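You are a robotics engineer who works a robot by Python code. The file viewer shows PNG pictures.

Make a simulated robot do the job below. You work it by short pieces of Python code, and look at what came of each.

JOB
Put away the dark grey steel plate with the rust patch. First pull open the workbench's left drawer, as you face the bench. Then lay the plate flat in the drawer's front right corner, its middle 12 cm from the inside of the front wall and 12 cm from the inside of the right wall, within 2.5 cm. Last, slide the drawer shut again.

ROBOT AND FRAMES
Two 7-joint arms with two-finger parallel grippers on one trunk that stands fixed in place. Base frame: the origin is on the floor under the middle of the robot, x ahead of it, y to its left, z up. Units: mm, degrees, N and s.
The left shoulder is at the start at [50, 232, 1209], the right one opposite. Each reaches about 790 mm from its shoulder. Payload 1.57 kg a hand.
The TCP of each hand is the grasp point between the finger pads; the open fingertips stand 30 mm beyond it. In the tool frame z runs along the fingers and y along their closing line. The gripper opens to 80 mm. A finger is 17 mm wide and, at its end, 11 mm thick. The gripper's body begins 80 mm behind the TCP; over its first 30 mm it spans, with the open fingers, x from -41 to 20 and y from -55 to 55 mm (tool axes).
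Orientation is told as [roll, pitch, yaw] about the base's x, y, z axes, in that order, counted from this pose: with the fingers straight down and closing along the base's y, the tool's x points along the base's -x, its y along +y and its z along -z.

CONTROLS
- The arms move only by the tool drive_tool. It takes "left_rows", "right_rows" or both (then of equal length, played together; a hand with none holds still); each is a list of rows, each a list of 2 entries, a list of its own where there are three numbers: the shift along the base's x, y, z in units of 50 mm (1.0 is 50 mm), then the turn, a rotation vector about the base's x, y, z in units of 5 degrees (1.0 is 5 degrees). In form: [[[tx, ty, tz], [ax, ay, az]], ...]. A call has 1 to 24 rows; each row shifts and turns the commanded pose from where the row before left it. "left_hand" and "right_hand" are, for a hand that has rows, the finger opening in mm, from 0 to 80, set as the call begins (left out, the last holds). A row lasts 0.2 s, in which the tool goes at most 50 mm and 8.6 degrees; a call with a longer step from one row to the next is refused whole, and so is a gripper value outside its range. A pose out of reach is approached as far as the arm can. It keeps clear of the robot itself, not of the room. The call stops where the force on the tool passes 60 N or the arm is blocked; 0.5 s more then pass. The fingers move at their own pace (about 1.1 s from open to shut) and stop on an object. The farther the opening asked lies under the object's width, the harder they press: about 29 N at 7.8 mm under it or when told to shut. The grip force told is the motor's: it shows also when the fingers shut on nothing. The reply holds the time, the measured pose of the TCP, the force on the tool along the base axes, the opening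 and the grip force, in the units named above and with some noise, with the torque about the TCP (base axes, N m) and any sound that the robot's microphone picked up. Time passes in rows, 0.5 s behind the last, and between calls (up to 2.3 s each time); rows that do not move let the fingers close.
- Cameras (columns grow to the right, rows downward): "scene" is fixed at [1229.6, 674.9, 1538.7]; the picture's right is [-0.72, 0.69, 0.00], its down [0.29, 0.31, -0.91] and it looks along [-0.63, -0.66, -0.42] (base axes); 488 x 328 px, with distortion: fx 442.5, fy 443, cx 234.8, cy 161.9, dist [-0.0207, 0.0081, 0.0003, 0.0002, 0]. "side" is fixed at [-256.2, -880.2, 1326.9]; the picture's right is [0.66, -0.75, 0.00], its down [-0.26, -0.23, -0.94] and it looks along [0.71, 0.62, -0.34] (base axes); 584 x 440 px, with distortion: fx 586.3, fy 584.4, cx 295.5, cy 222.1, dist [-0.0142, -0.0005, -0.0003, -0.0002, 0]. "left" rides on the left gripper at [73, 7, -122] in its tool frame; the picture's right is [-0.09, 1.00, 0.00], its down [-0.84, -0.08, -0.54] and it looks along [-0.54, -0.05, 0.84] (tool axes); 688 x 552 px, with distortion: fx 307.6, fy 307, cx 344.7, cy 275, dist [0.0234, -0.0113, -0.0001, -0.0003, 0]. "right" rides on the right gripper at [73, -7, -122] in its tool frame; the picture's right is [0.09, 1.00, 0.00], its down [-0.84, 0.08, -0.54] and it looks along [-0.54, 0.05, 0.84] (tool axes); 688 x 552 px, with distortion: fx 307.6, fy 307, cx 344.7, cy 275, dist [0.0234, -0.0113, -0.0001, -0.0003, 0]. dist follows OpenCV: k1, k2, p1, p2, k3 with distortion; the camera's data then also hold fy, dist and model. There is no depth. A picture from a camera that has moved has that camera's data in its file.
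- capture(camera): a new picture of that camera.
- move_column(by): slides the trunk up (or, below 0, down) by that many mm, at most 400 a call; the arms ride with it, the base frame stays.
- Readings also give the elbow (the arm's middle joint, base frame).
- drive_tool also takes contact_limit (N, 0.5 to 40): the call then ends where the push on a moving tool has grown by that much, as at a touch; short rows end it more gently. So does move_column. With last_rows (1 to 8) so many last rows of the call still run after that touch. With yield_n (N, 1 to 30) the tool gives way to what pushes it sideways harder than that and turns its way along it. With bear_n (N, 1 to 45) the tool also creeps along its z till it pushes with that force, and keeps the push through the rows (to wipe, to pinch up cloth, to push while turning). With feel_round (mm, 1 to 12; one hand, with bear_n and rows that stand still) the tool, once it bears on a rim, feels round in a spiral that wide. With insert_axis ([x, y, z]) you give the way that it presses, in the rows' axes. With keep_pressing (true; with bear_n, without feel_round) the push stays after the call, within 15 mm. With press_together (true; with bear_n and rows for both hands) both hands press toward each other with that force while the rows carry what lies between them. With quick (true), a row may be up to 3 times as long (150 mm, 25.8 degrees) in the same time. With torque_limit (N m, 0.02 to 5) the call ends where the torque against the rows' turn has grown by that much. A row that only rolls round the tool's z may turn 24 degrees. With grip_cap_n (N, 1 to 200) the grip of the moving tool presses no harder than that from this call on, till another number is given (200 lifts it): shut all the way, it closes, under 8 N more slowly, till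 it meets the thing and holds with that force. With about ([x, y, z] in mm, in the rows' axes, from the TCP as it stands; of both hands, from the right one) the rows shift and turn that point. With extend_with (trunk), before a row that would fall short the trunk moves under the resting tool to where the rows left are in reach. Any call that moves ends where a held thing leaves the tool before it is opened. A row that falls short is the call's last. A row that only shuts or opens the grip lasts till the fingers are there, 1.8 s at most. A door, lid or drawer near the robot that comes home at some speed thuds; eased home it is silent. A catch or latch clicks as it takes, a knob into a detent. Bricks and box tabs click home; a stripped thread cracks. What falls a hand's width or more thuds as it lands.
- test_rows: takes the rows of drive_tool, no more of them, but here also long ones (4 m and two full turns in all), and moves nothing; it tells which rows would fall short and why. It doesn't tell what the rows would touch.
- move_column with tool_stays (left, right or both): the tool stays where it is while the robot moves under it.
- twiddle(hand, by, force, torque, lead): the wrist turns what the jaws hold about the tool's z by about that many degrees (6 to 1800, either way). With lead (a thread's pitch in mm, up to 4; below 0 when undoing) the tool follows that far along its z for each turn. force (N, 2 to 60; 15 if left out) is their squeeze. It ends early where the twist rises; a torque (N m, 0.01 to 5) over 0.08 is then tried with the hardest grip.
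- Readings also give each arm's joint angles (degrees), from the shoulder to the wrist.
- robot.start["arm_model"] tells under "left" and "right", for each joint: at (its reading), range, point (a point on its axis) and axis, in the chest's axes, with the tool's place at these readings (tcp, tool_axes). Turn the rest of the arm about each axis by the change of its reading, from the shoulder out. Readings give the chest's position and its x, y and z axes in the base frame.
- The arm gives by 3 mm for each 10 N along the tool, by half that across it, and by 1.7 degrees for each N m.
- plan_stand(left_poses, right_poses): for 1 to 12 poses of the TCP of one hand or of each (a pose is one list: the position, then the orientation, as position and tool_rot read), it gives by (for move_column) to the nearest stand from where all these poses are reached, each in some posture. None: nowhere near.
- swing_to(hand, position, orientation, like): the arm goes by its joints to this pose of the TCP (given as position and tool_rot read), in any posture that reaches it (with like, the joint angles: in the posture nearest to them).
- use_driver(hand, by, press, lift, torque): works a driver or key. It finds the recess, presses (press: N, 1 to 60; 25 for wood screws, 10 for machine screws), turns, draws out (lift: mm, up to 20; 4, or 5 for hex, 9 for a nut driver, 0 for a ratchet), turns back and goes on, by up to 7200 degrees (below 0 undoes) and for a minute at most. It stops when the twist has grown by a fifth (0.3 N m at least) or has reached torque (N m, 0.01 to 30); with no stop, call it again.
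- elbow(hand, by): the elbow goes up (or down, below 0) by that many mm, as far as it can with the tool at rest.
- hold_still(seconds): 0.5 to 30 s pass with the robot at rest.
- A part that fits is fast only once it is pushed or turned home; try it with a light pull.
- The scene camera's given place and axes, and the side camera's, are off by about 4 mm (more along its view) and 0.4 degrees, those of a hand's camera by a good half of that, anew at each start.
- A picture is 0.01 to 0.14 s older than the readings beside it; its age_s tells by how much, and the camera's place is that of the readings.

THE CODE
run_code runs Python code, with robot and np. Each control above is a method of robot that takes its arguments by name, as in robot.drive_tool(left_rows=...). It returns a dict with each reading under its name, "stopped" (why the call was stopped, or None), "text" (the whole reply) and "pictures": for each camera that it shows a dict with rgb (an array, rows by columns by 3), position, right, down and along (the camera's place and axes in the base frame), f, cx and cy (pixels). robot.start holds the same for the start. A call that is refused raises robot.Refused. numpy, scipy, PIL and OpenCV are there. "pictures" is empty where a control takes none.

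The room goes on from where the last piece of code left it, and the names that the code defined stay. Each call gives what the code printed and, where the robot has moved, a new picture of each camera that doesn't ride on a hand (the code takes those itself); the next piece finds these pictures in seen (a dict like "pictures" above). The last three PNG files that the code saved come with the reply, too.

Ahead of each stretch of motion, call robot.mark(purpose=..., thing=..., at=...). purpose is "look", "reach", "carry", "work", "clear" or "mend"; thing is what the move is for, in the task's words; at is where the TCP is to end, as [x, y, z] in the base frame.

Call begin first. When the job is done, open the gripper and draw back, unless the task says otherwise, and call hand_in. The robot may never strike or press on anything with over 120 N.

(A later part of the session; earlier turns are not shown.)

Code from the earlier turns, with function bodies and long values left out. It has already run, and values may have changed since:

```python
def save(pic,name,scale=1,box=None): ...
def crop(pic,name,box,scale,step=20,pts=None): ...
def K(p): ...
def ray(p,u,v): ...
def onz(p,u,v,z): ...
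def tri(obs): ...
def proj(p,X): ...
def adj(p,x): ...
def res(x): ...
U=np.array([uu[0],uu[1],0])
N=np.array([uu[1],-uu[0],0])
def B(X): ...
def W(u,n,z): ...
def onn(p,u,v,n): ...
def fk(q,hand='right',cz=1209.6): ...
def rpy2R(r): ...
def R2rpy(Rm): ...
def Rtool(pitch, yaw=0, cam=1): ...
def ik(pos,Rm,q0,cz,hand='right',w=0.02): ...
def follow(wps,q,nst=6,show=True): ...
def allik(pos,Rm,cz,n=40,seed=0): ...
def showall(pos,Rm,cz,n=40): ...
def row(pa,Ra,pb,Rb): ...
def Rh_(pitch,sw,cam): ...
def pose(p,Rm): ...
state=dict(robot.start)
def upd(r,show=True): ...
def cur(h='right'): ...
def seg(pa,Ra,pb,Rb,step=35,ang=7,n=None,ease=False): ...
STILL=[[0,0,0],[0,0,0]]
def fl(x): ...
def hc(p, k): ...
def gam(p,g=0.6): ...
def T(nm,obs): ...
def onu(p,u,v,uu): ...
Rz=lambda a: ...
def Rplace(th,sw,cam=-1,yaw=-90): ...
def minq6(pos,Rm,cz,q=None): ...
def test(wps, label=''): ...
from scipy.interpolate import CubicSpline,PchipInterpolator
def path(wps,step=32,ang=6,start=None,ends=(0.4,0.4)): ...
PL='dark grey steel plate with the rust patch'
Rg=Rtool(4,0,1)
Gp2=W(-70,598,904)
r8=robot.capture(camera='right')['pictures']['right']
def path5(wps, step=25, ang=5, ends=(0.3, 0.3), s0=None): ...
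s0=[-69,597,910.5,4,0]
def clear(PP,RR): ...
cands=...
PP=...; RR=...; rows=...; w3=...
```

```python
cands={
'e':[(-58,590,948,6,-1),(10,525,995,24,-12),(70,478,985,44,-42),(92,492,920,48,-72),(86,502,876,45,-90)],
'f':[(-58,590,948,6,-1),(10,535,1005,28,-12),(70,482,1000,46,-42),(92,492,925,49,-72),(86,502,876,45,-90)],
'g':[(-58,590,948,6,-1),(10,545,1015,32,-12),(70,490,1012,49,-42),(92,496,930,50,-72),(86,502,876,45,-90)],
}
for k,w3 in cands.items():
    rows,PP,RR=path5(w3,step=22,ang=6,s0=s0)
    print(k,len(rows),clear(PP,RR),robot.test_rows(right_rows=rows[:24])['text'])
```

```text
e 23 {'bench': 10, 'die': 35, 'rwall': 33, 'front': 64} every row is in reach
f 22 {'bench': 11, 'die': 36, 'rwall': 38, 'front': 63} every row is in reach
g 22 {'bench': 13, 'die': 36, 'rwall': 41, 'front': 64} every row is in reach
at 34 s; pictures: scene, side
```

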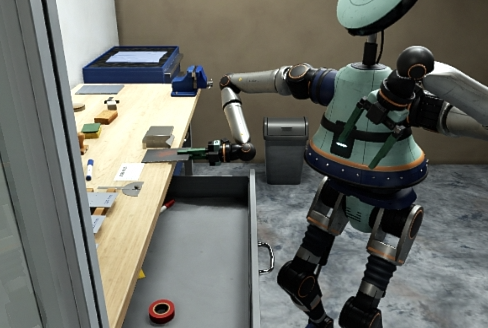

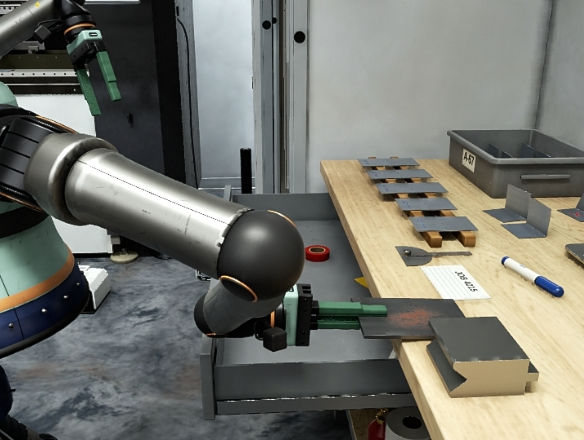

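```python
robot.mark(purpose='carry',thing=PL,at=fl(W(86,502,853)))
s1=(-58,590,955,5,0)
rows,PP,RR=path5([s1],step=13,ang=6,s0=s0)
upd(robot.drive_tool(right_rows=rows))
r9=robot.capture(camera='right')['pictures']['right'];R9=hc(r9,'r')
p,Rm=cur()
crop(r9,'a.png',(150,0,540,420),2.4,20,proj(r9,[p+Rm@[x,y,z] for x in(-55,55) for y in(-3,3) for z in(-13,147)]))
cands={
'e':[(10,522,1005,24,-12),(70,470,992,44,-42),(92,490,922,48,-72),(86,502,876,45,-90)],
'f':[(10,530,1015,27,-12),(70,474,1008,46,-42),(92,490,927,49,-72),(86,502,876,45,-90)],
'g':[(10,540,1025,31,-12),(70,480,1020,49,-42),(92,494,932,50,-72),(86,502,876,45,-90)],
}
for k,w3 in cands.items():
    rows,PP,RR=path5(w3,step=20,ang=5.5,s0=s1)
    print(k,len(rows),clear(PP,RR),robot.test_rows(right_rows=rows[:24])['text'])
```

```text
time_s: 35.9
left_position: [401.5, 210.3, 1162.3]
left_tool_rot: [-24.9, 0.2, -0.1]
left_force: [-0.7, -0.3, -0.2]
left_moment: [0.0, -0.01, 0.0]
left_gripper_width: 79.9
left_grip_force: 0.0
left_joint angles: [107.0, 57.1, -73.7, 98.9, -57.4, 99.1, -127.5]
left_elbow: [218.0, 470.7, 1210.4]
right_position: [375.6, -458.1, 955.6]
right_tool_rot: [-84.6, 0.0, 44.8]
right_force: [-0.4, 0.4, -8.1]
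right_moment: [0.4, 0.36, -0.02]
right_gripper_width: 6.0
right_grip_force: 28.9
right_joint angles: [59.9, 81.9, -106.0, 133.9, -25.0, -102.9, 30.1]
right_elbow: [101.4, -523.4, 1122.6]
right joints allow a turn about the tool's z of: [140.0, -210.0]
trunk travel left (down, up): [-324.0, 119.0]
chest position: [-0.4, 0.2, 1154.5]
chest axes: [[1.0, 0.0, -0.0005], [0.0, 1.0, 0.0006], [0.0005, -0.0006, 1.0]]
B tcp [-57.73 589.57 955.6 ] B force [-0.   -0.57 -8.1 ] B elbow [-297.94  442.11 1122.6 ]
e 23 {'bench': 20, 'die': 56, 'rwall': 35, 'front': 63} right hand would fall short: row 9, 10, 11, 12, 13, 14, 15, 16, 17, 18, 19, 20, 21, 22, 23 (row 9: the arm would meet the robot's body; short by 7.0 mm and 3.0 degrees; another posture of the arm reaches the last pose; with extend_with the robot looks for a place from which the rows are in reach)
f 23 {'bench': 24, 'die': 56, 'rwall': 39, 'front': 63} every row is in reach
g 23 {'bench': 26, 'die': 56, 'rwall': 41, 'front': 64} every row is in reach
at 36 s; pictures: scene, side, a.png
```

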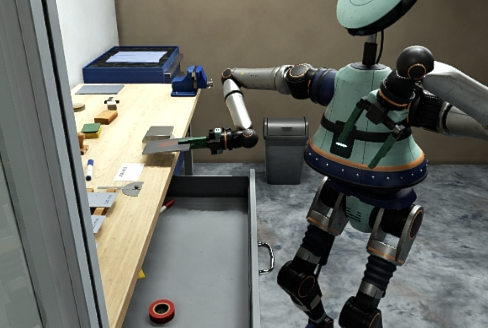

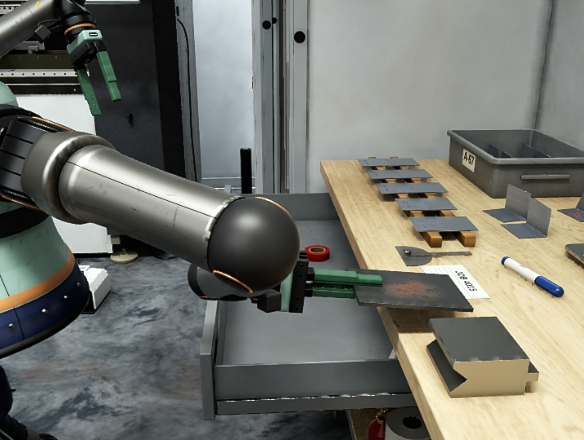

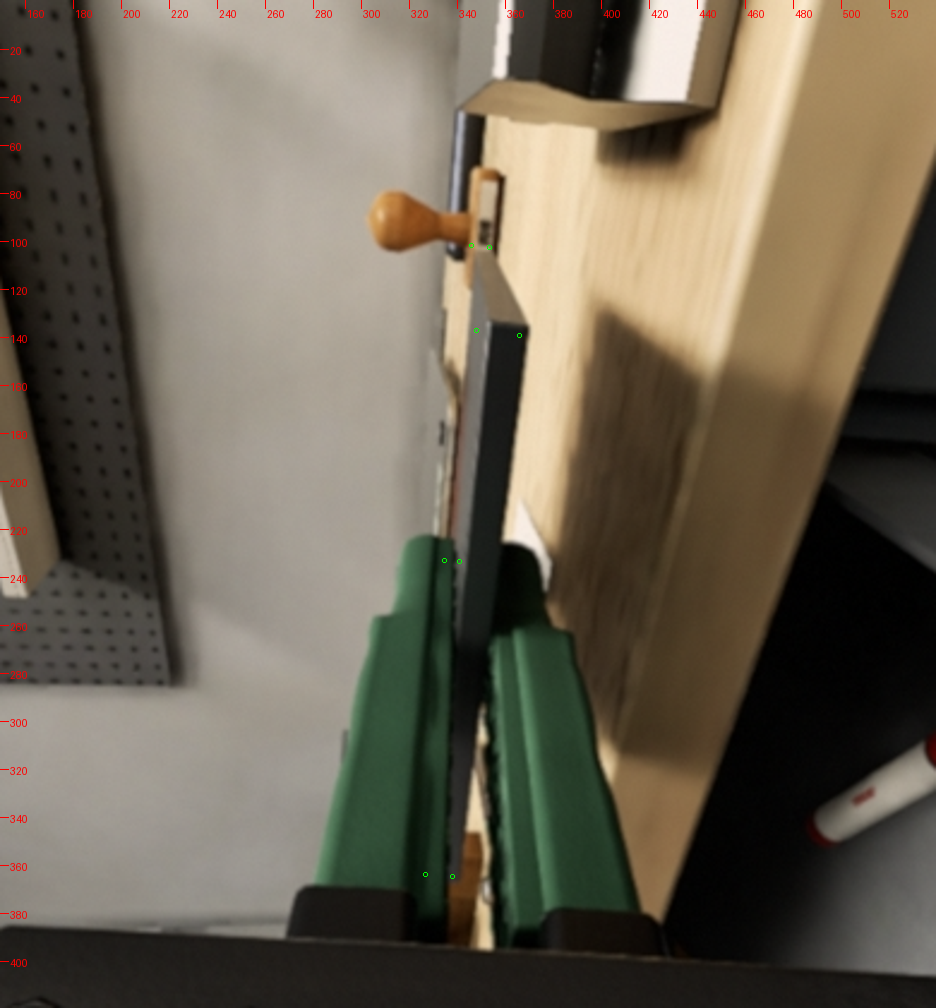

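```python
rows,PP,RR=path5(cands['g'],step=20,ang=5.5,s0=s1)
upd(robot.drive_tool(right_rows=rows))
r10=robot.capture(camera='right')['pictures']['right'];R10=hc(r10,'r')
l10=robot.capture(camera='left')['pictures']['left'];L10=hc(l10,'l')
p,Rm=cur()
crop(gam(r10),'a.png',(100,0,640,420),2.2,20,np.r_[proj(r10,[p+Rm@[x,y,z] for x in(-55,55) for y in(-3,3) for z in(-13,147)]),proj(R10,[W(-58,n,z) for n in(382,440,500,560) for z in(748,831)])])
save(gam(l10),'b.png',1.8)
```

```text
time_s: 41.1
left_position: [400.5, 210.9, 1160.4]
left_tool_rot: [-24.9, 0.2, -0.1]
left_force: [-1.2, -0.4, -1.7]
left_moment: [0.0, 0.0, 0.0]
left_gripper_width: 79.9
left_grip_force: 0.1
left_joint angles: [107.3, 57.2, -74.0, 98.9, -57.3, 98.9, -127.6]
left_elbow: [213.9, 470.7, 1212.7]
right_position: [415.3, -294.8, 874.9]
right_tool_rot: [-44.7, -0.3, -44.6]
right_force: [-0.5, 0.0, -8.3]
right_moment: [0.27, -0.31, 0.0]
right_gripper_width: 6.0
right_grip_force: 29.7
right_joint angles: [95.0, 25.2, -126.1, 73.9, 103.6, -103.8, 88.1]
right_elbow: [321.5, -343.0, 1167.0]
right joints allow a turn about the tool's z of: [90.0, -260.0]
trunk travel left (down, up): [-324.0, 119.0]
chest position: [-0.3, 0.4, 1154.4]
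chest axes: [[1.0, 0.0, -0.0005], [0.0, 1.0, 0.0004], [0.0005, -0.0004, 1.0]]
B tcp [ 85.72 502.03 874.9 ] B force [-0.35 -0.35 -8.3 ] B elbow [ -14.72  469.89 1167.  ]
at 41 s; pictures: scene, side, a.png, b.png
```

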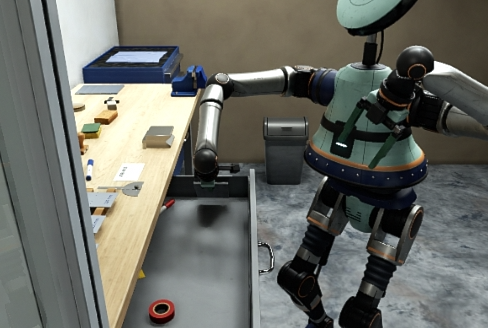

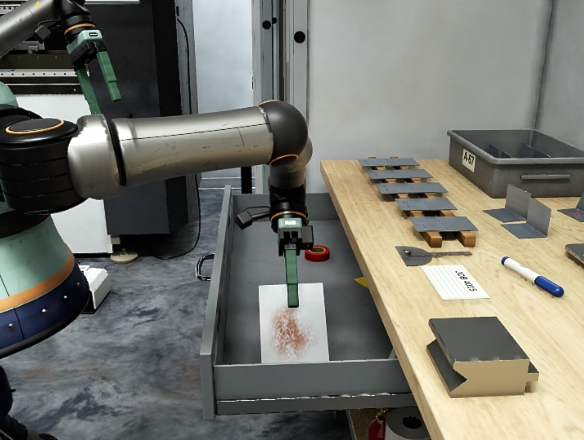

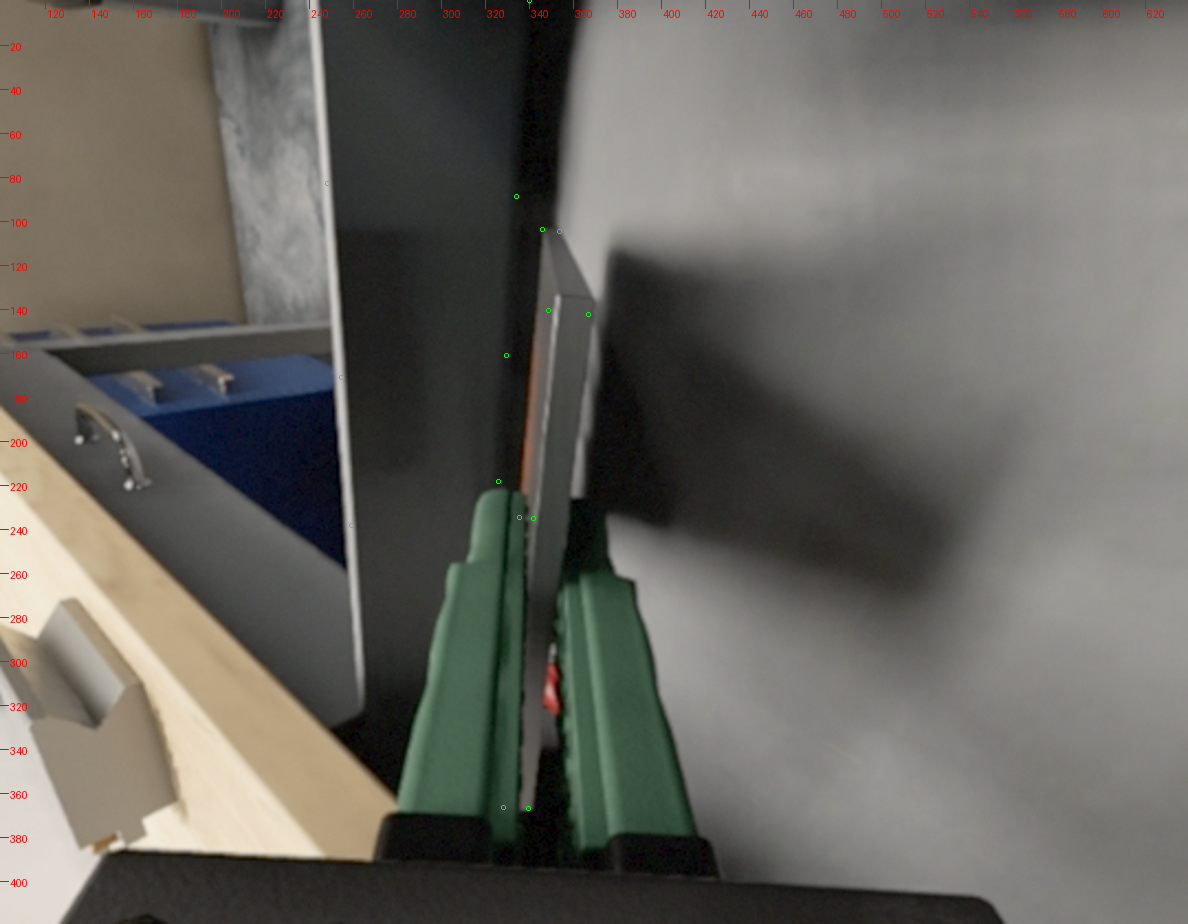

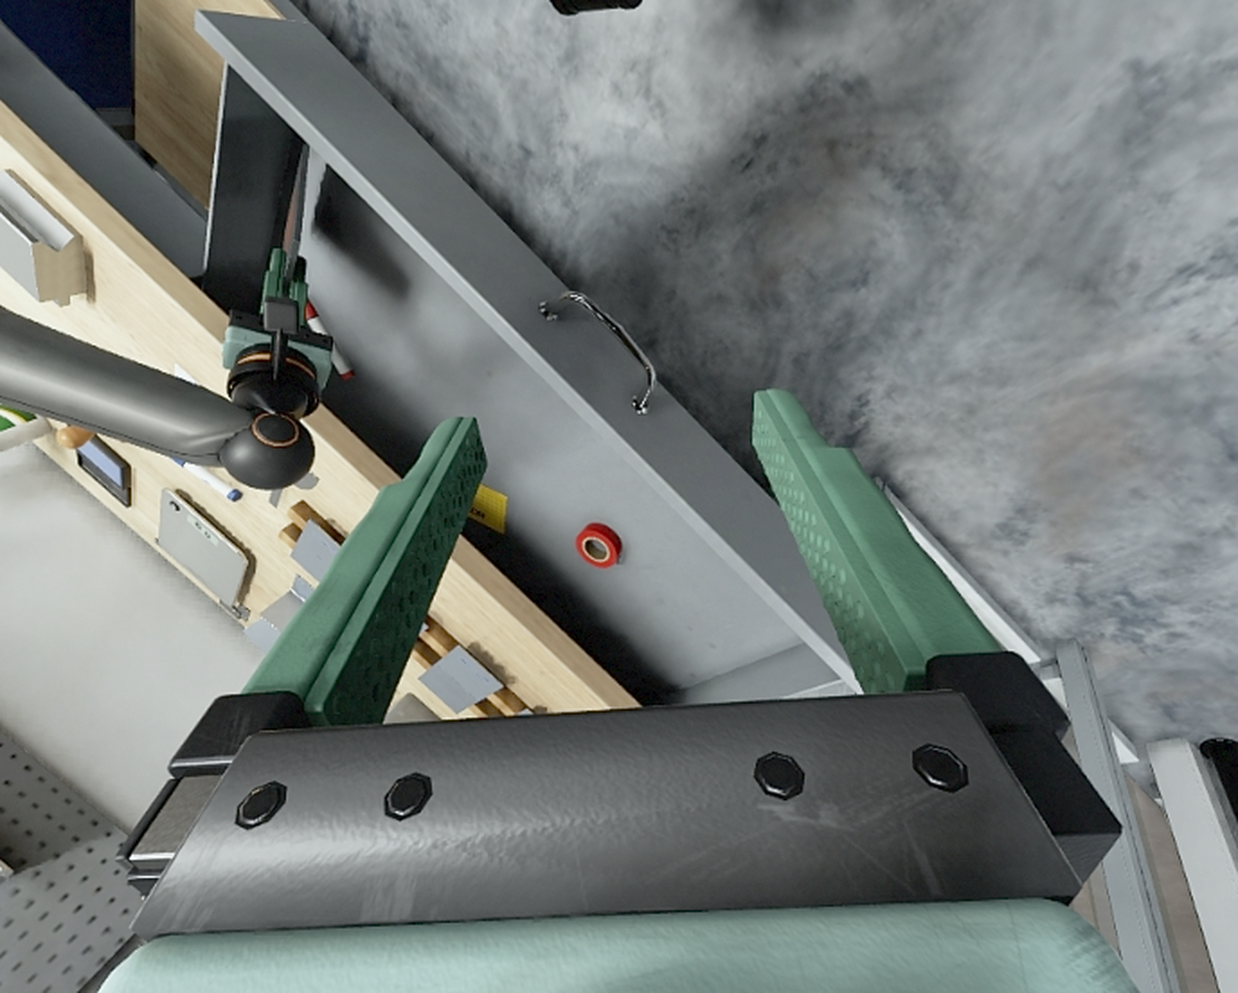

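```python
s2=(86,502,876,45,-90);s3=(90,502.5,842,43,-90)
rows,PP,RR=path5([s3],step=3.5,ang=5,ends=(0,0),s0=s2)
t=robot.test_rows(right_rows=rows)['text'];print(len(rows),t)
if t.startswith('every'):
    upd(robot.drive_tool(right_rows=rows,contact_limit=2.5))
p,Rm=cur();print('far edge',B(p+Rm@[55,3,148]),B(p+Rm@[-55,3,148]))
r11=robot.capture(camera='right')['pictures']['right'];R11=hc(r11,'r')
crop(gam(r11),'a.png',(100,0,640,420),2.2,20,np.r_[proj(r11,[p+Rm@[x,y,z] for x in(-55,55) for y in(-3,3) for z in(-13,147)]),proj(R11,[W(-58,n,z) for n in(382,440,500,560) for z in(748,831)])])
```

```text
10 every row is in reach
time_s: 43.5
left_position: [400.3, 211.0, 1160.3]
left_tool_rot: [-25.1, 0.1, -0.1]
left_force: [0.3, 0.6, 1.0]
left_moment: [0.05, -0.02, -0.02]
left_gripper_width: 79.9
left_grip_force: 0.1
left_joint angles: [107.3, 57.2, -74.0, 98.9, -57.3, 98.9, -127.6]
left_elbow: [213.9, 470.7, 1212.7]
right_position: [417.4, -294.2, 851.0]
right_tool_rot: [-46.6, 0.4, -44.8]
right_force: [-0.9, 0.1, -6.5]
right_moment: [0.18, -0.11, 0.04]
right_gripper_width: 6.0
right_grip_force: 29.0
right_joint angles: [90.4, 22.2, -126.2, 67.7, 102.7, -103.8, 85.9]
right_elbow: [327.9, -327.9, 1143.6]
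right joints allow a turn about the tool's z of: [90.0, -260.0]
trunk travel left (down, up): [-323.0, 119.0]
chest position: [-0.5, 0.4, 1154.3]
chest axes: [[1.0, 0.0, -0.0004], [0.0, 1.0, 0.0003], [0.0004, -0.0003, 1.0]]
stopped in row 9 (right hand): the force on the tool changed by as much as was asked; the commanded pose now lies on the row's line, as far along as the tool got
B tcp [ 87.63 503.09 851.  ] B force [-0.57 -0.71 -6.5 ] B elbow [   0.48  463.72 1143.6 ]
far edge [-18.09 447.84 747.52] [-17.59 557.84 746.75]
at 44 s; pictures: scene, side, a.png
```

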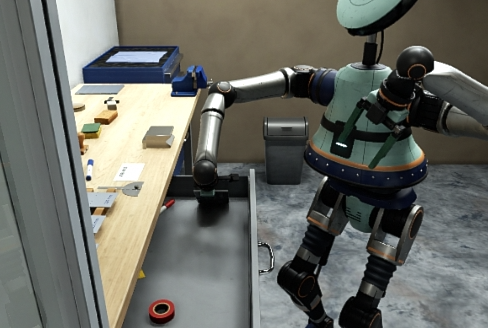

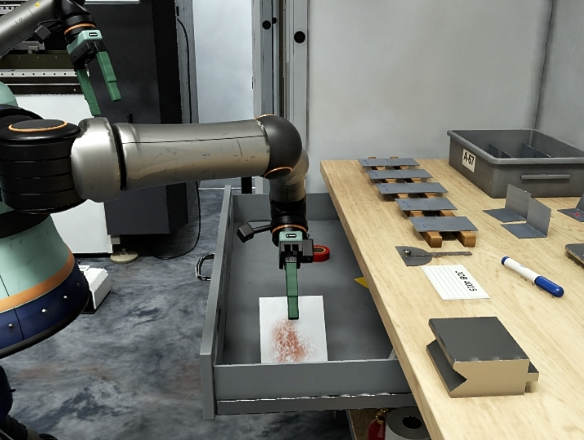

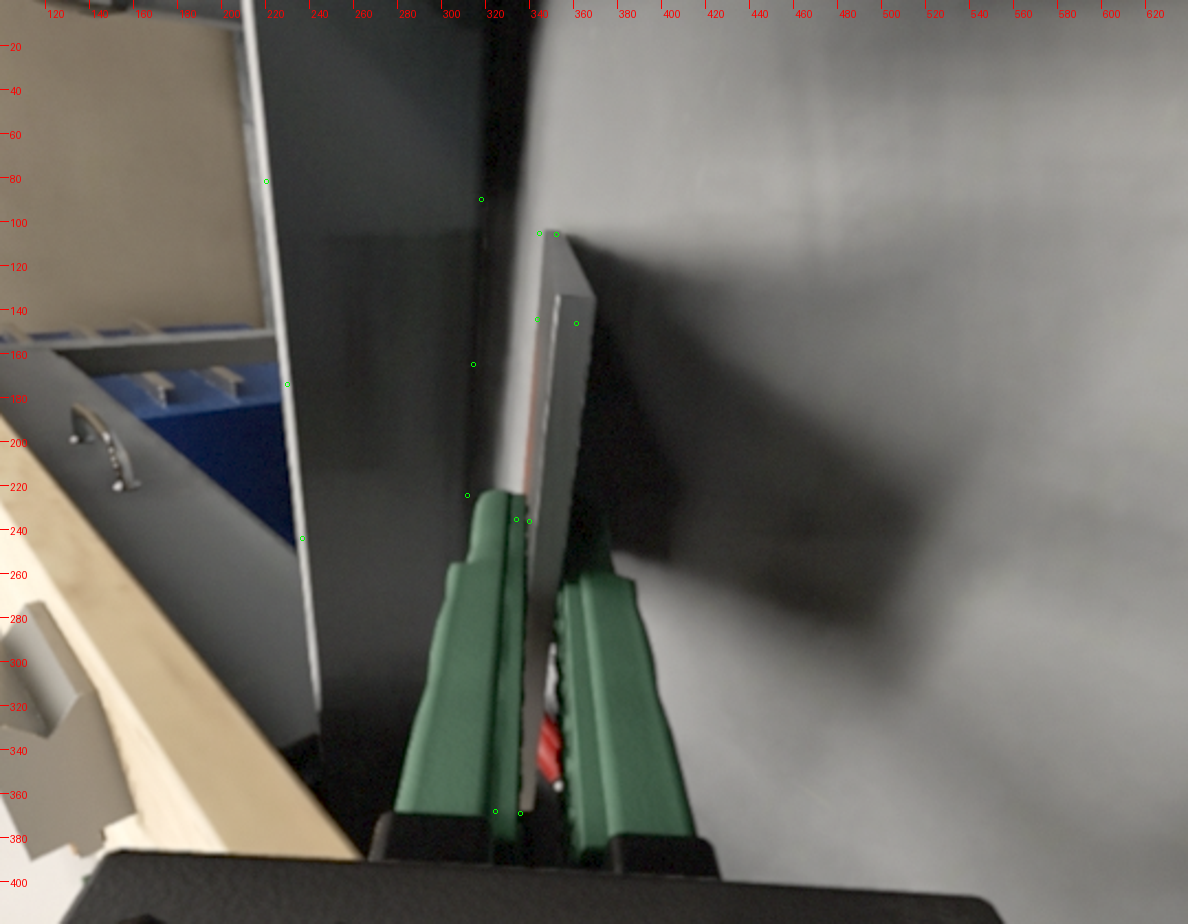

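```python
F=np.array([-18,747.]);w_=30
def tcp_for(phi,s,th):
    E=F+160*np.array([np.cos(np.radians(phi)),np.sin(np.radians(phi))]);a=np.radians(th)
    d=np.array([np.sin(a),-np.cos(a)]);t=np.array([-np.cos(a),-np.sin(a)])
    q=E-w_/2*d-(30-s)*t
    return (q[0],502.5,q[1],th,-90)
sA=(88.3,502.5,850.8,43.4,-90)
w4=[tcp_for(28,38,44),tcp_for(19,33,45),tcp_for(11,22,47),tcp_for(6,8,49),tcp_for(3.6,0,50)]
e=w4[-1];w4.append((e[0]+10,e[1],e[2]+0.5,50.5,-90))
rows,PP,RR=path5(w4,step=5.5,ang=2,s0=sA)
for p,R_ in zip(PP,RR): print(B(p).round(1),'tip in',B(p+R_@[0,15,30]).round(1),'out',B(p+R_@[0,26,30]).round(1),B(p+R_@[0,31,5]).round(1))
print(len(rows),robot.test_rows(right_rows=rows)['text'])
```

```text
[ 88.3 502.5 850.8] tip in [ 76.8 502.5 819.3] out [ 84.4 502.5 811.3] [106.  502.5 824.8]
[ 89.4 502.5 849.6] tip in [ 77.9 502.5 818.1] out [ 85.4 502.5 810.1] [107.  502.5 823.6]
[ 92.8 502.5 845.5] tip in [ 81.4 502.5 814. ] out [ 89.  502.5 806. ] [110.5 502.5 819.6]
[ 96.3 502.5 841.4] tip in [ 84.9 502.5 809.8] out [ 92.4 502.5 801.9] [114.  502.5 815.5]
[ 99.6 502.5 837.2] tip in [ 88.3 502.5 805.6] out [ 95.9 502.5 797.7] [117.4 502.5 811.3]
[102.9 502.5 833. ] tip in [ 91.6 502.5 801.4] out [ 99.2 502.5 793.4] [120.7 502.5 807.1]
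[106.1 502.5 828.7] tip in [ 94.9 502.5 797.1] out [102.5 502.5 789.2] [124.  502.5 802.9]
[109.2 502.5 824.4] tip in [ 98.1 502.5 792.7] out [105.8 502.5 784.8] [127.2 502.5 798.6]
[112.2 502.5 819.9] tip in [101.2 502.5 788.2] out [108.8 502.5 780.3] [130.2 502.5 794.2]
[115.1 502.5 815.3] tip in [104.2 502.5 783.6] out [111.9 502.5 775.8] [133.2 502.5 789.7]
[118.1 502.5 810.9] tip in [107.3 502.5 779.1] out [115.1 502.5 771.3] [136.3 502.5 785.4]
[121.3 502.5 806.7] tip in [110.7 502.5 774.8] out [118.5 502.5 767.1] [139.7 502.5 781.2]
[124.6 502.5 802.2] tip in [114.3 502.5 770.3] out [122.2 502.5 762.6] [143.2 502.5 776.9]
[128.2 502.5 797.9] tip in [118.2 502.5 765.9] out [126.1 502.5 758.3] [147.  502.5 772.8]
[132.1 502.5 794.5] tip in [122.5 502.5 762.4] out [130.5 502.5 754.8] [151.2 502.5 769.6]
[136.6 502.5 792.2] tip in [127.4 502.5 760. ] out [135.5 502.5 752.5] [156.1 502.5 767.6]
[141.9 502.5 790.6] tip in [133.3 502.5 758.2] out [141.5 502.5 750.9] [161.8 502.5 766.3]
[147.2 502.5 789.8] tip in [139.2 502.5 757.2] out [147.6 502.5 750.1] [167.6 502.5 765.9]
[152.5 502.5 789.7] tip in [144.9 502.5 757. ] out [153.3 502.5 750. ] [173.2 502.5 766. ]
[157.9 502.5 790. ] tip in [150.4 502.5 757.3] out [158.8 502.5 750.3] [178.6 502.5 766.4]
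[159.5 502.5 790.2] tip in [152.  502.5 757.5] out [160.5 502.5 750.5] [180.2 502.5 766.6]
20 every row is in reach
at 44 s; pictures: scene, side
```

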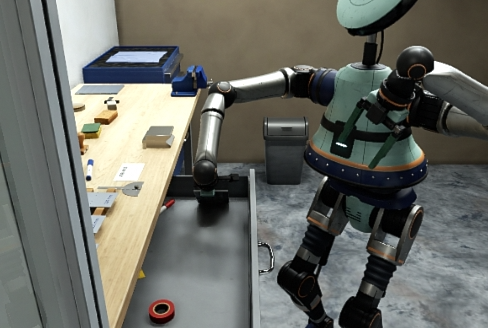

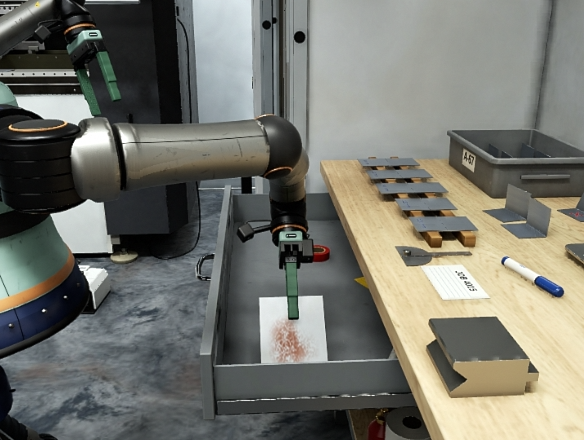

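```python
robot.mark(purpose='carry',thing=PL,at=fl(PP[-1]))
upd(robot.drive_tool(right_rows=[STILL],right_hand=30),False)
print(state['stopped'],state['right_gripper_width'],state['right_force'],B(cur()[0]))
if state['right_force'][2]<-2 and state['right_gripper_width']>25:
    upd(robot.drive_tool(right_rows=rows[:14]))
p,Rm=cur()
r12=robot.capture(camera='right')['pictures']['right'];R12=hc(r12,'r')
crop(gam(r12),'a.png',(0,0,640,420),2,20,proj(R12,[W(u,n,747) for u in(-18,142) for n in(447.5,557.5)]))
```

```text
None 30.6 [1.4, 1.1, -2.7] [ 87.49 502.8  850.5 ]
time_s: 47.6
left_position: [400.4, 211.1, 1160.3]
left_tool_rot: [-25.1, 0.1, -0.1]
left_force: [0.6, 0.3, -0.6]
left_moment: [0.01, -0.03, 0.02]
left_gripper_width: 79.9
left_grip_force: 0.0
left_joint angles: [107.3, 57.2, -74.0, 98.9, -57.3, 98.9, -127.6]
left_elbow: [213.9, 470.7, 1212.7]
right_position: [446.7, -262.6, 793.8]
right_tool_rot: [-43.4, 0.2, -44.9]
right_force: [1.3, 0.3, -3.9]
right_moment: [-0.01, 0.0, 0.03]
right_gripper_width: 30.6
right_grip_force: 1.8
right_joint angles: [80.5, 12.4, -124.1, 48.4, 100.6, -99.9, 80.0]
right_elbow: [334.0, -279.4, 1094.9]
right joints allow a turn about the tool's z of: [90.0, -250.0]
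trunk travel left (down, up): [-323.0, 119.0]
chest position: [-0.4, 0.6, 1154.4]
chest axes: [[1.0, 0.0, -0.0005], [0.0, 1.0, 0.0001], [0.0005, -0.0001, 1.0]]
B tcp [130.69 501.42 793.8 ] B force [ 1.13  0.71 -3.9 ] B elbow [  39.05  433.7  1094.9 ]
at 48 s; pictures: scene, side, a.png
```

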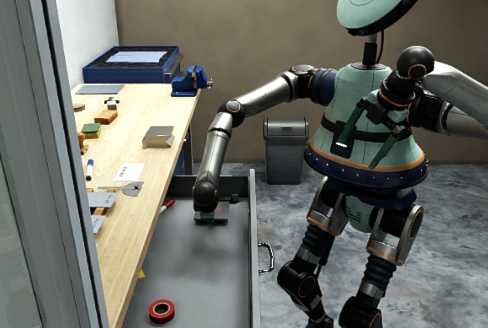

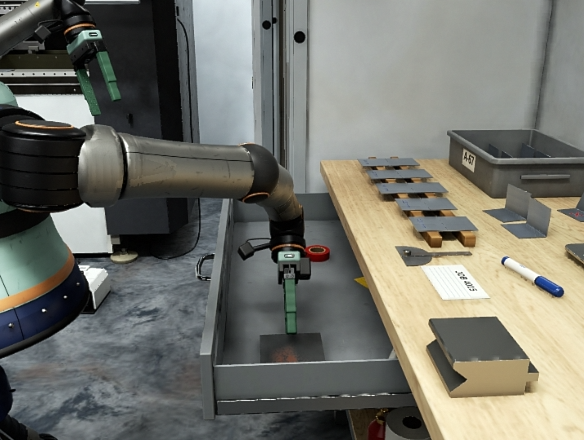

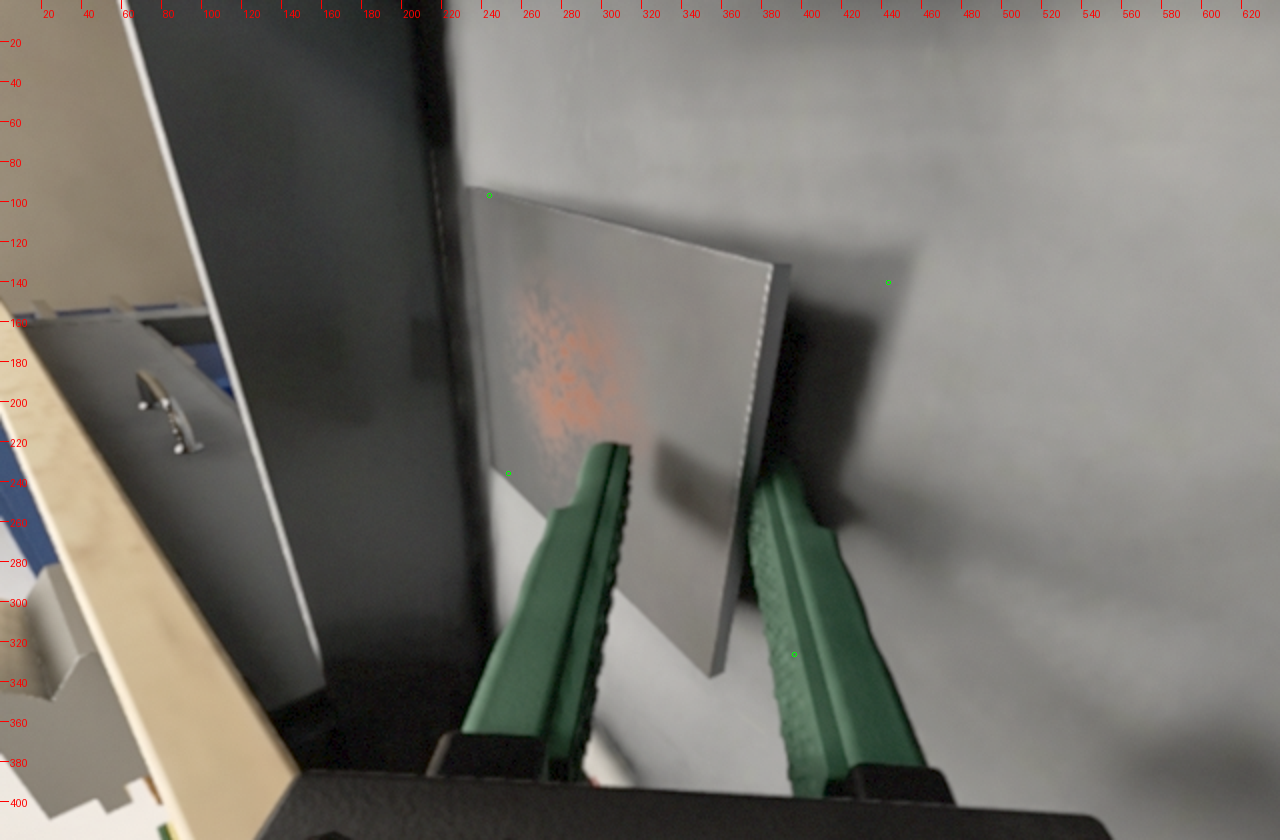

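```python
print('far top',B(onz(R12,232,92,753)),B(onz(R12,244.5,232.5,753)))
print('wall top',B(onz(R12,64.5,0,831)),B(onz(R12,160,328,831)))
print('near bottom',B(onn(R12,394.5,131.5,446)),B(onn(R12,361,336,556)))
print('tip in',B(p+Rm@[0,15.3,30]),'out',B(p+Rm@[0,26.3,30]))
sB=(132.1,502.5,794.5,46.6,-90)
w5=[(136,503,790.8,46.6,-90),(142,503,790.3,47,-90),(152,503,790.6,48,-90)]
rows,PP,RR=path5(w5,step=3.5,ang=2,s0=sB)
print(len(rows),robot.test_rows(right_rows=rows)['text'])
for p_,R_ in zip(PP,RR): print('tip in',B(p_+R_@[0,15.3,30]).round(1),'out',B(p_+R_@[0,26.3,30]).round(1))
```

```text
far top [-23.92 444.95 753.  ] [-23.48 554.43 753.  ]
wall top [-50.15 408.45 831.  ] [-53.5  644.39 831.  ]
near bottom [124.66 446.   760.95] [133.33 556.   772.33]
tip in [121.2  501.33 761.49] out [129.19 501.28 753.93]
8 every row is in reach
tip in [122.6 502.5 762.2] out [130.6 502.5 754.6]
tip in [123.2 502.6 761.3] out [131.2 502.6 753.7]
tip in [125.5 503.  758.9] out [133.5 503.  751.3]
tip in [128.5 503.  758.2] out [136.5 503.  750.7]
tip in [132.  503.  757.9] out [140.  503.  750.4]
tip in [135.4 503.  757.9] out [143.5 503.  750.4]
tip in [138.8 503.  757.9] out [146.9 503.  750.5]
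tip in [142.3 503.  758. ] out [150.4 503.  750.6]
tip in [143.3 503.  758.1] out [151.5 503.  750.7]
at 48 s; pictures: scene, side
```

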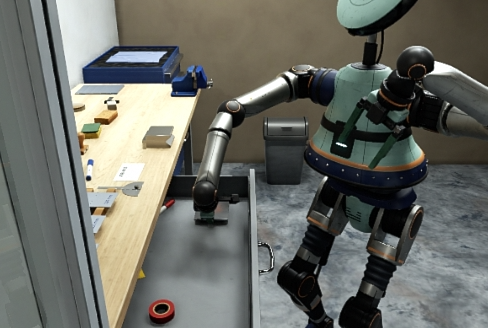

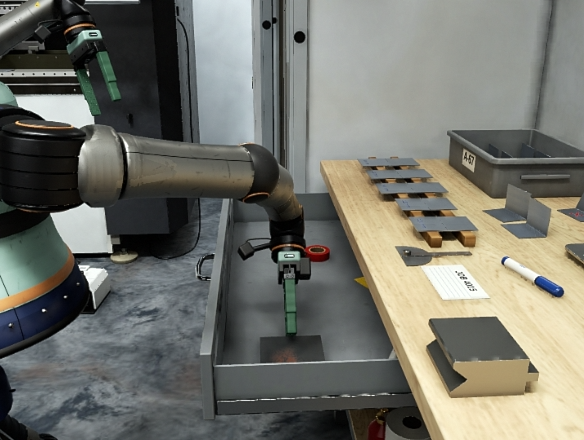

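```python
robot.mark(purpose='clear',thing=PL,at=fl(PP[-1]))
upd(robot.drive_tool(right_rows=rows))
r13=robot.capture(camera='right')['pictures']['right'];R13=hc(r13,'r')
crop(gam(r13),'a.png',(0,0,640,420),2,20,proj(R13,[W(u,n,753) for u in(-18,142) for n in(447.5,557.5)]))
```

```text
time_s: 50.1
left_position: [400.0, 211.2, 1160.5]
left_tool_rot: [-25.1, 0.1, -0.1]
left_force: [0.7, 0.3, 0.5]
left_moment: [0.04, -0.01, 0.02]
left_gripper_width: 79.9
left_grip_force: 0.0
left_joint angles: [107.3, 57.2, -74.0, 98.9, -57.3, 98.9, -127.6]
left_elbow: [213.9, 470.7, 1212.7]
right_position: [462.8, -248.4, 791.6]
right_tool_rot: [-41.8, 0.4, -45.1]
right_force: [0.3, 0.2, -1.0]
right_moment: [0.03, 0.01, 0.01]
right_gripper_width: 30.0
right_grip_force: 0.0
right_joint angles: [78.6, 8.0, -122.8, 39.7, 100.3, -100.3, 76.3]
right_elbow: [332.9, -254.3, 1087.4]
right joints allow a turn about the tool's z of: [90.0, -250.0]
trunk travel left (down, up): [-323.0, 119.0]
chest position: [-0.8, 0.6, 1154.4]
chest axes: [[1.0, 0.0, 0.0], [0.0, 1.0, 0.0001], [0.0, -0.0001, 1.0]]
B tcp [152.12 502.74 791.6 ] B force [ 0.35  0.07 -1.  ] B elbow [  56.01  415.16 1087.4 ]
at 50 s; pictures: scene, side, a.png
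```

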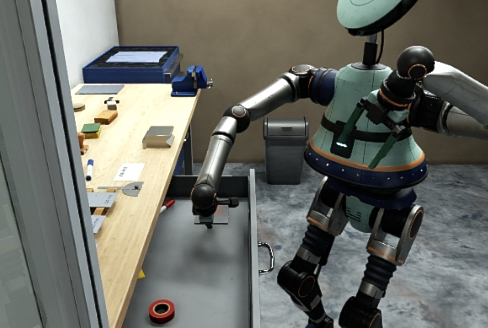

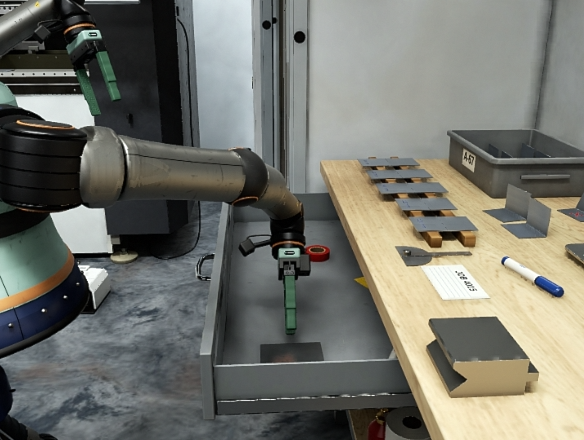

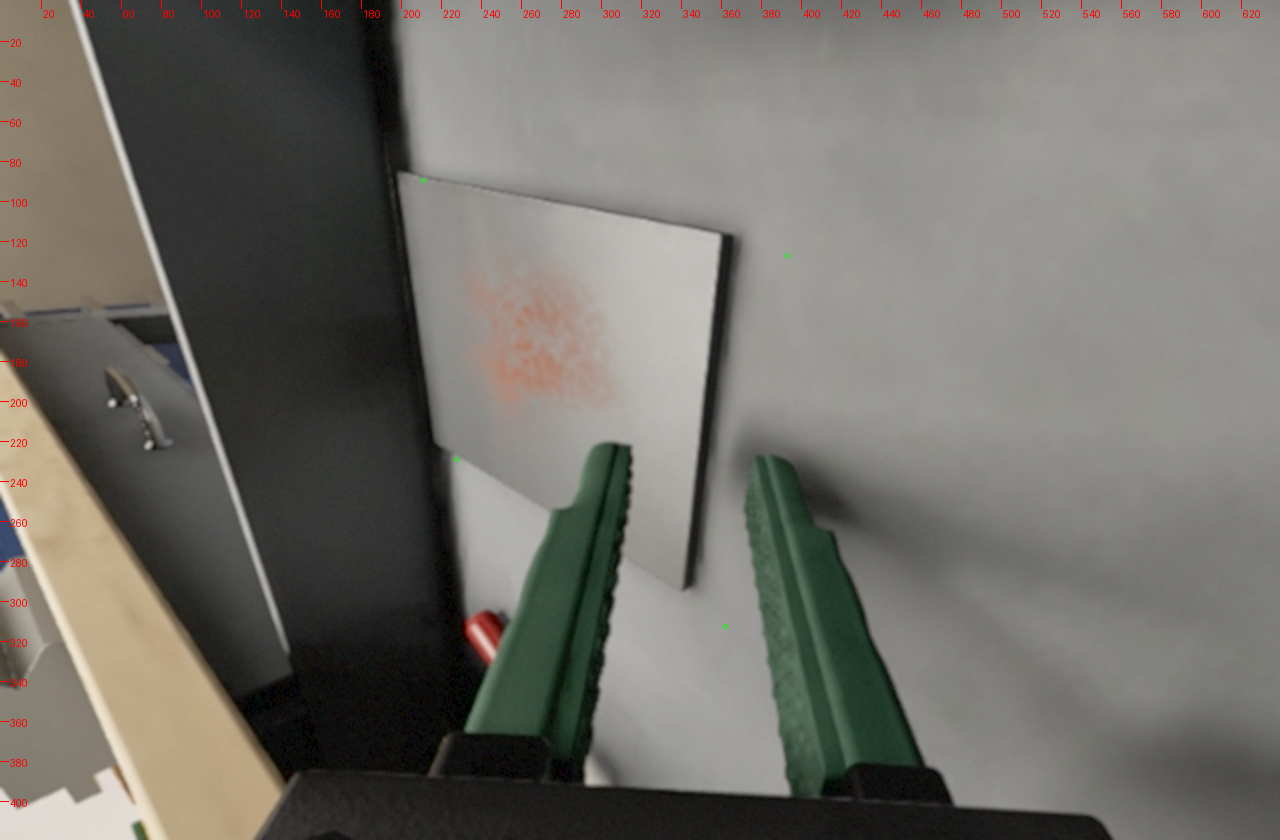

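```python
cs=[(198,85),(360,115.5),(341,294),(216,220.5)]
for z in(750,751.5,753):
    X=np.array([B(onz(R13,u,v,z)) for u,v in cs]);print(z,X[:,:2].round(1).tolist(),X.mean(0),np.linalg.norm(X-np.roll(X,1,0),axis=1))
print('wall top',B(onz(R13,40,0,831)),B(onz(R13,144.5,325,831)))
sc13=seen['scene'];sd13=seen['side']
l13=robot.capture(camera='left')['pictures']['left'];L13=hc(l13,'l')
crop(gam(sd13,0.8),'a.png',(195,320,345,420),8,10)
crop(gam(sc13),'b.png',(170,160,270,240),11,10)
crop(gam(r13,0.4),'c.png',(20,0,280,360),3,10,proj(R13,[W(-58,n,z) for n in(410,440,500,560,620) for z in(747,831)]))
```

```text
750 [[-42.6, 446.7], [119.5, 445.6], [120.3, 556.0], [-43.8, 558.9]] [ 38.35 501.8  750.  ] [112.19 162.01 110.43 164.1 ]
751.5 [[-39.6, 446.5], [120.6, 445.4], [121.5, 554.6], [-40.8, 557.5]] [ 40.44 501.01 751.5 ] [110.95 160.22 109.21 162.28]
753 [[-36.6, 446.3], [121.8, 445.3], [122.7, 553.3], [-37.8, 556.0]] [ 42.53 500.23 753.  ] [109.71 158.43 107.99 160.47]
wall top [-46.16 411.28 831.  ] [-50.   648.91 831.  ]
at 50 s; pictures: a.png, b.png, c.png
```

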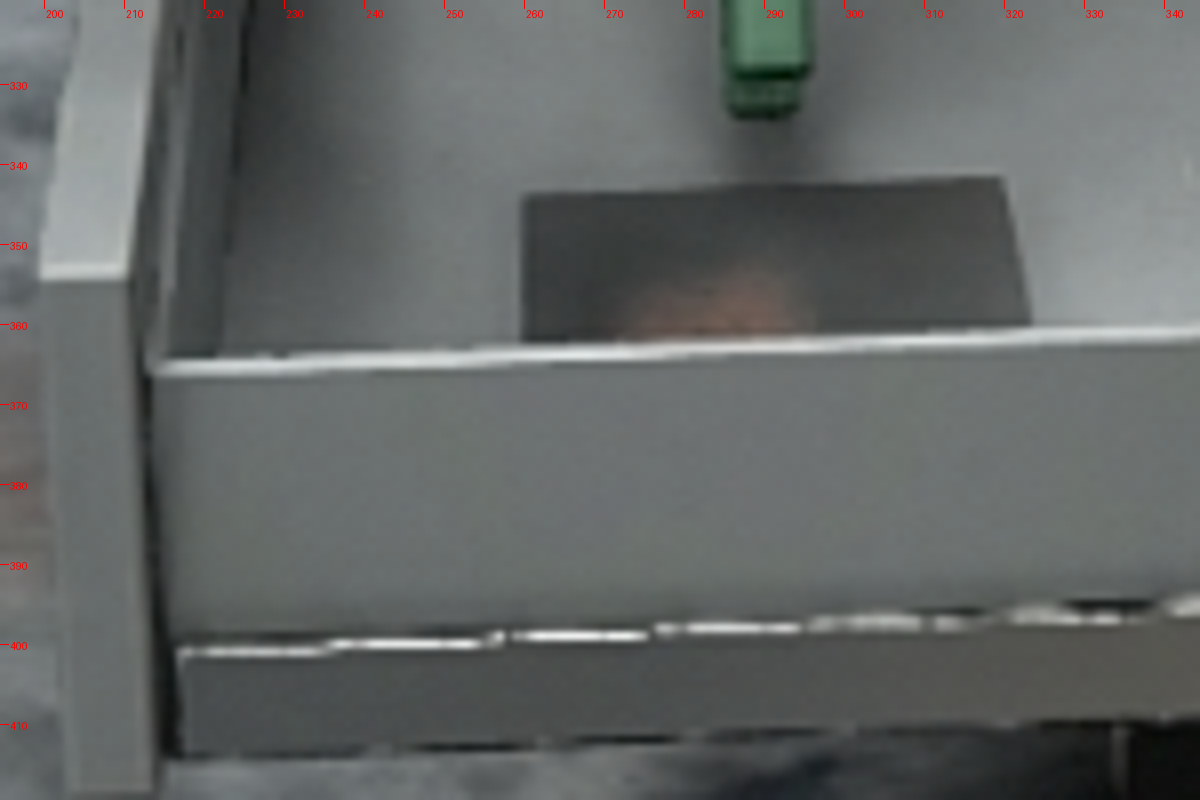

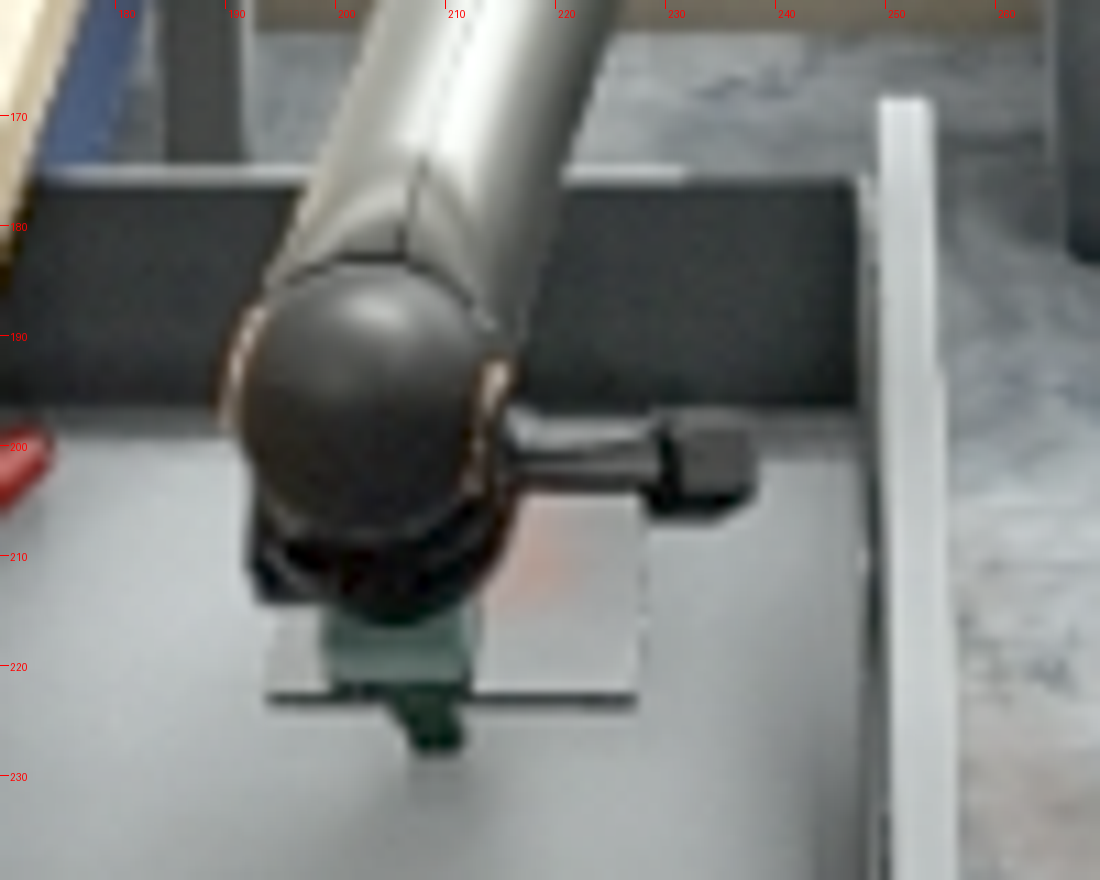

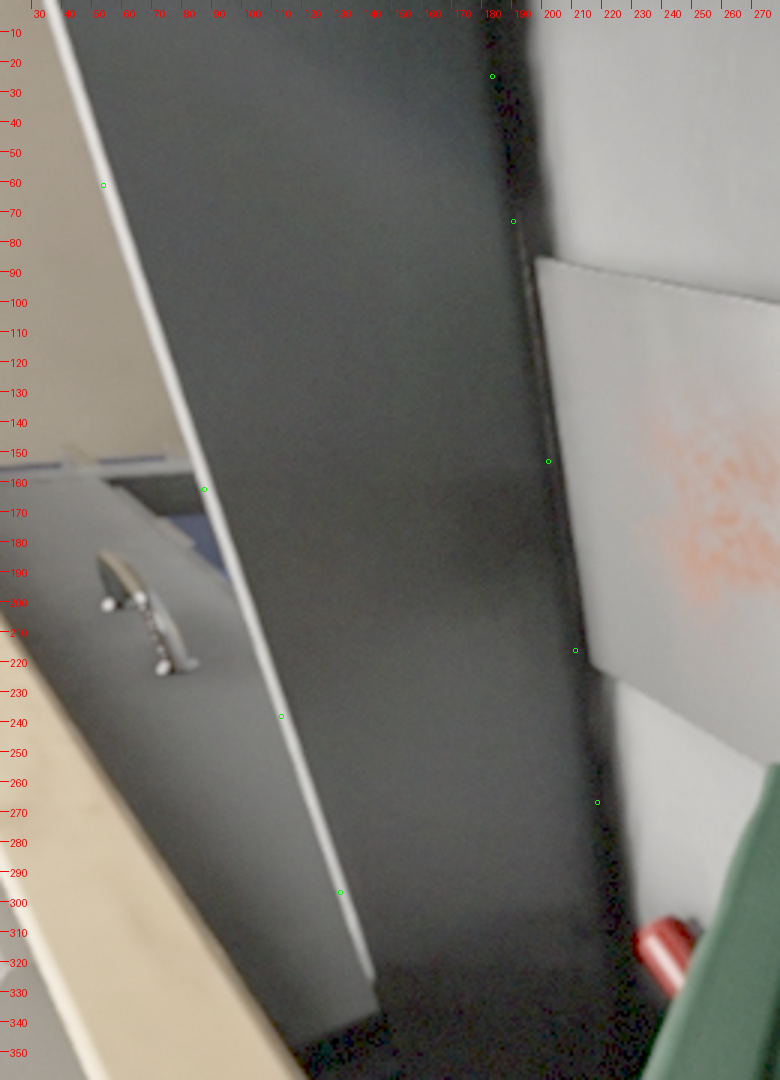

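```python
sC=(152,503,791,48,-90)
w6=[(132,502,811,62,-90),(84,501,801,86,-90),(76,501,785,90,-90)]
rows,PP,RR=path5(w6,step=16,ang=7,s0=sC)
for p_,R_ in zip(PP,RR): print('tips',B(p_+R_@[0,15,30]).round(),B(p_+R_@[0,26,30]).round(),B(p_+R_@[0,-15,30]).round())
drag=[STILL,STILL]+[[fl((U+N*0.07)*s/50),[0,0,0]] for s in(2.5,5,7,6,3)]
t=robot.test_rows(right_rows=rows+drag)['text'];print(len(rows),t)
if t.startswith('every'):
    robot.mark(purpose='mend',thing=PL,at=fl(W(98,502.5,783)))
    upd(robot.drive_tool(right_rows=rows),False);print(state['stopped'],state['right_force'],B(cur()[0]))
    if state['stopped'] is None:
        upd(robot.drive_tool(right_rows=drag,bear_n=15))
r14=robot.capture(camera='right')['pictures']['right'];R14=hc(r14,'r')
crop(gam(r14),'a.png',(0,0,640,420),2,20,proj(R14,[W(u,n,752.5) for u in(-18,142) for n in(447.5,557.5)]+[W(-58,n,747) for n in(382,440,500,560)]+[W(u,382,747) for u in(0,60,120)]))
```

```text
tips [143. 503. 759.] [151. 503. 751.] [121. 503. 779.]
tips [142. 503. 763.] [150. 503. 756.] [119. 503. 782.]
tips [136. 502. 774.] [145. 502. 768.] [111. 502. 791.]
tips [129. 502. 777.] [139. 502. 773.] [102. 502. 791.]
tips [119. 501. 776.] [129. 501. 773.] [ 90. 501. 786.]
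tips [107. 501. 774.] [118. 501. 772.] [ 78. 501. 780.]
tips [ 98. 501. 771.] [109. 501. 770.] [ 68. 501. 773.]
tips [ 92. 501. 760.] [103. 501. 760.] [ 62. 501. 760.]
tips [ 91. 501. 755.] [102. 501. 755.] [ 61. 501. 755.]
8 every row is in reach
None [-1.0, 0.2, -0.5] [ 74.9  498.43 786.1 ]
time_s: 54.1
left_position: [398.7, 212.4, 1161.8]
left_tool_rot: [-25.1, 0.0, -0.1]
left_force: [-0.2, -0.3, -0.3]
left_moment: [0.0, -0.01, -0.01]
left_gripper_width: 79.9
left_grip_force: 0.1
left_joint angles: [107.3, 57.2, -74.0, 98.9, -57.3, 99.0, -127.6]
left_elbow: [213.9, 470.7, 1212.7]
right_position: [423.7, -283.3, 782.7]
right_tool_rot: [-0.1, 0.0, -44.9]
right_force: [-3.3, -1.5, 14.8]
right_moment: [0.1, 0.0, 0.01]
right_gripper_width: 29.9
right_grip_force: 0.0
right_joint angles: [88.7, 51.4, -120.3, 97.5, 84.6, -59.2, 92.6]
right_elbow: [247.7, -452.7, 1142.0]
right joints allow a turn about the tool's z of: [80.0, -260.0]
trunk travel left (down, up): [-323.0, 119.0]
chest position: [-2.4, 1.4, 1154.9]
chest axes: [[1.0, 0.0, 0.0012], [0.0, 1.0, -0.0006], [-0.0012, 0.0006, 1.0]]
B tcp [ 99.79 499.82 782.7 ] B force [-3.4  -1.27 14.8 ] B elbow [-144.45  495.41 1142.  ]
at 54 s; pictures: scene, side, a.png
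```

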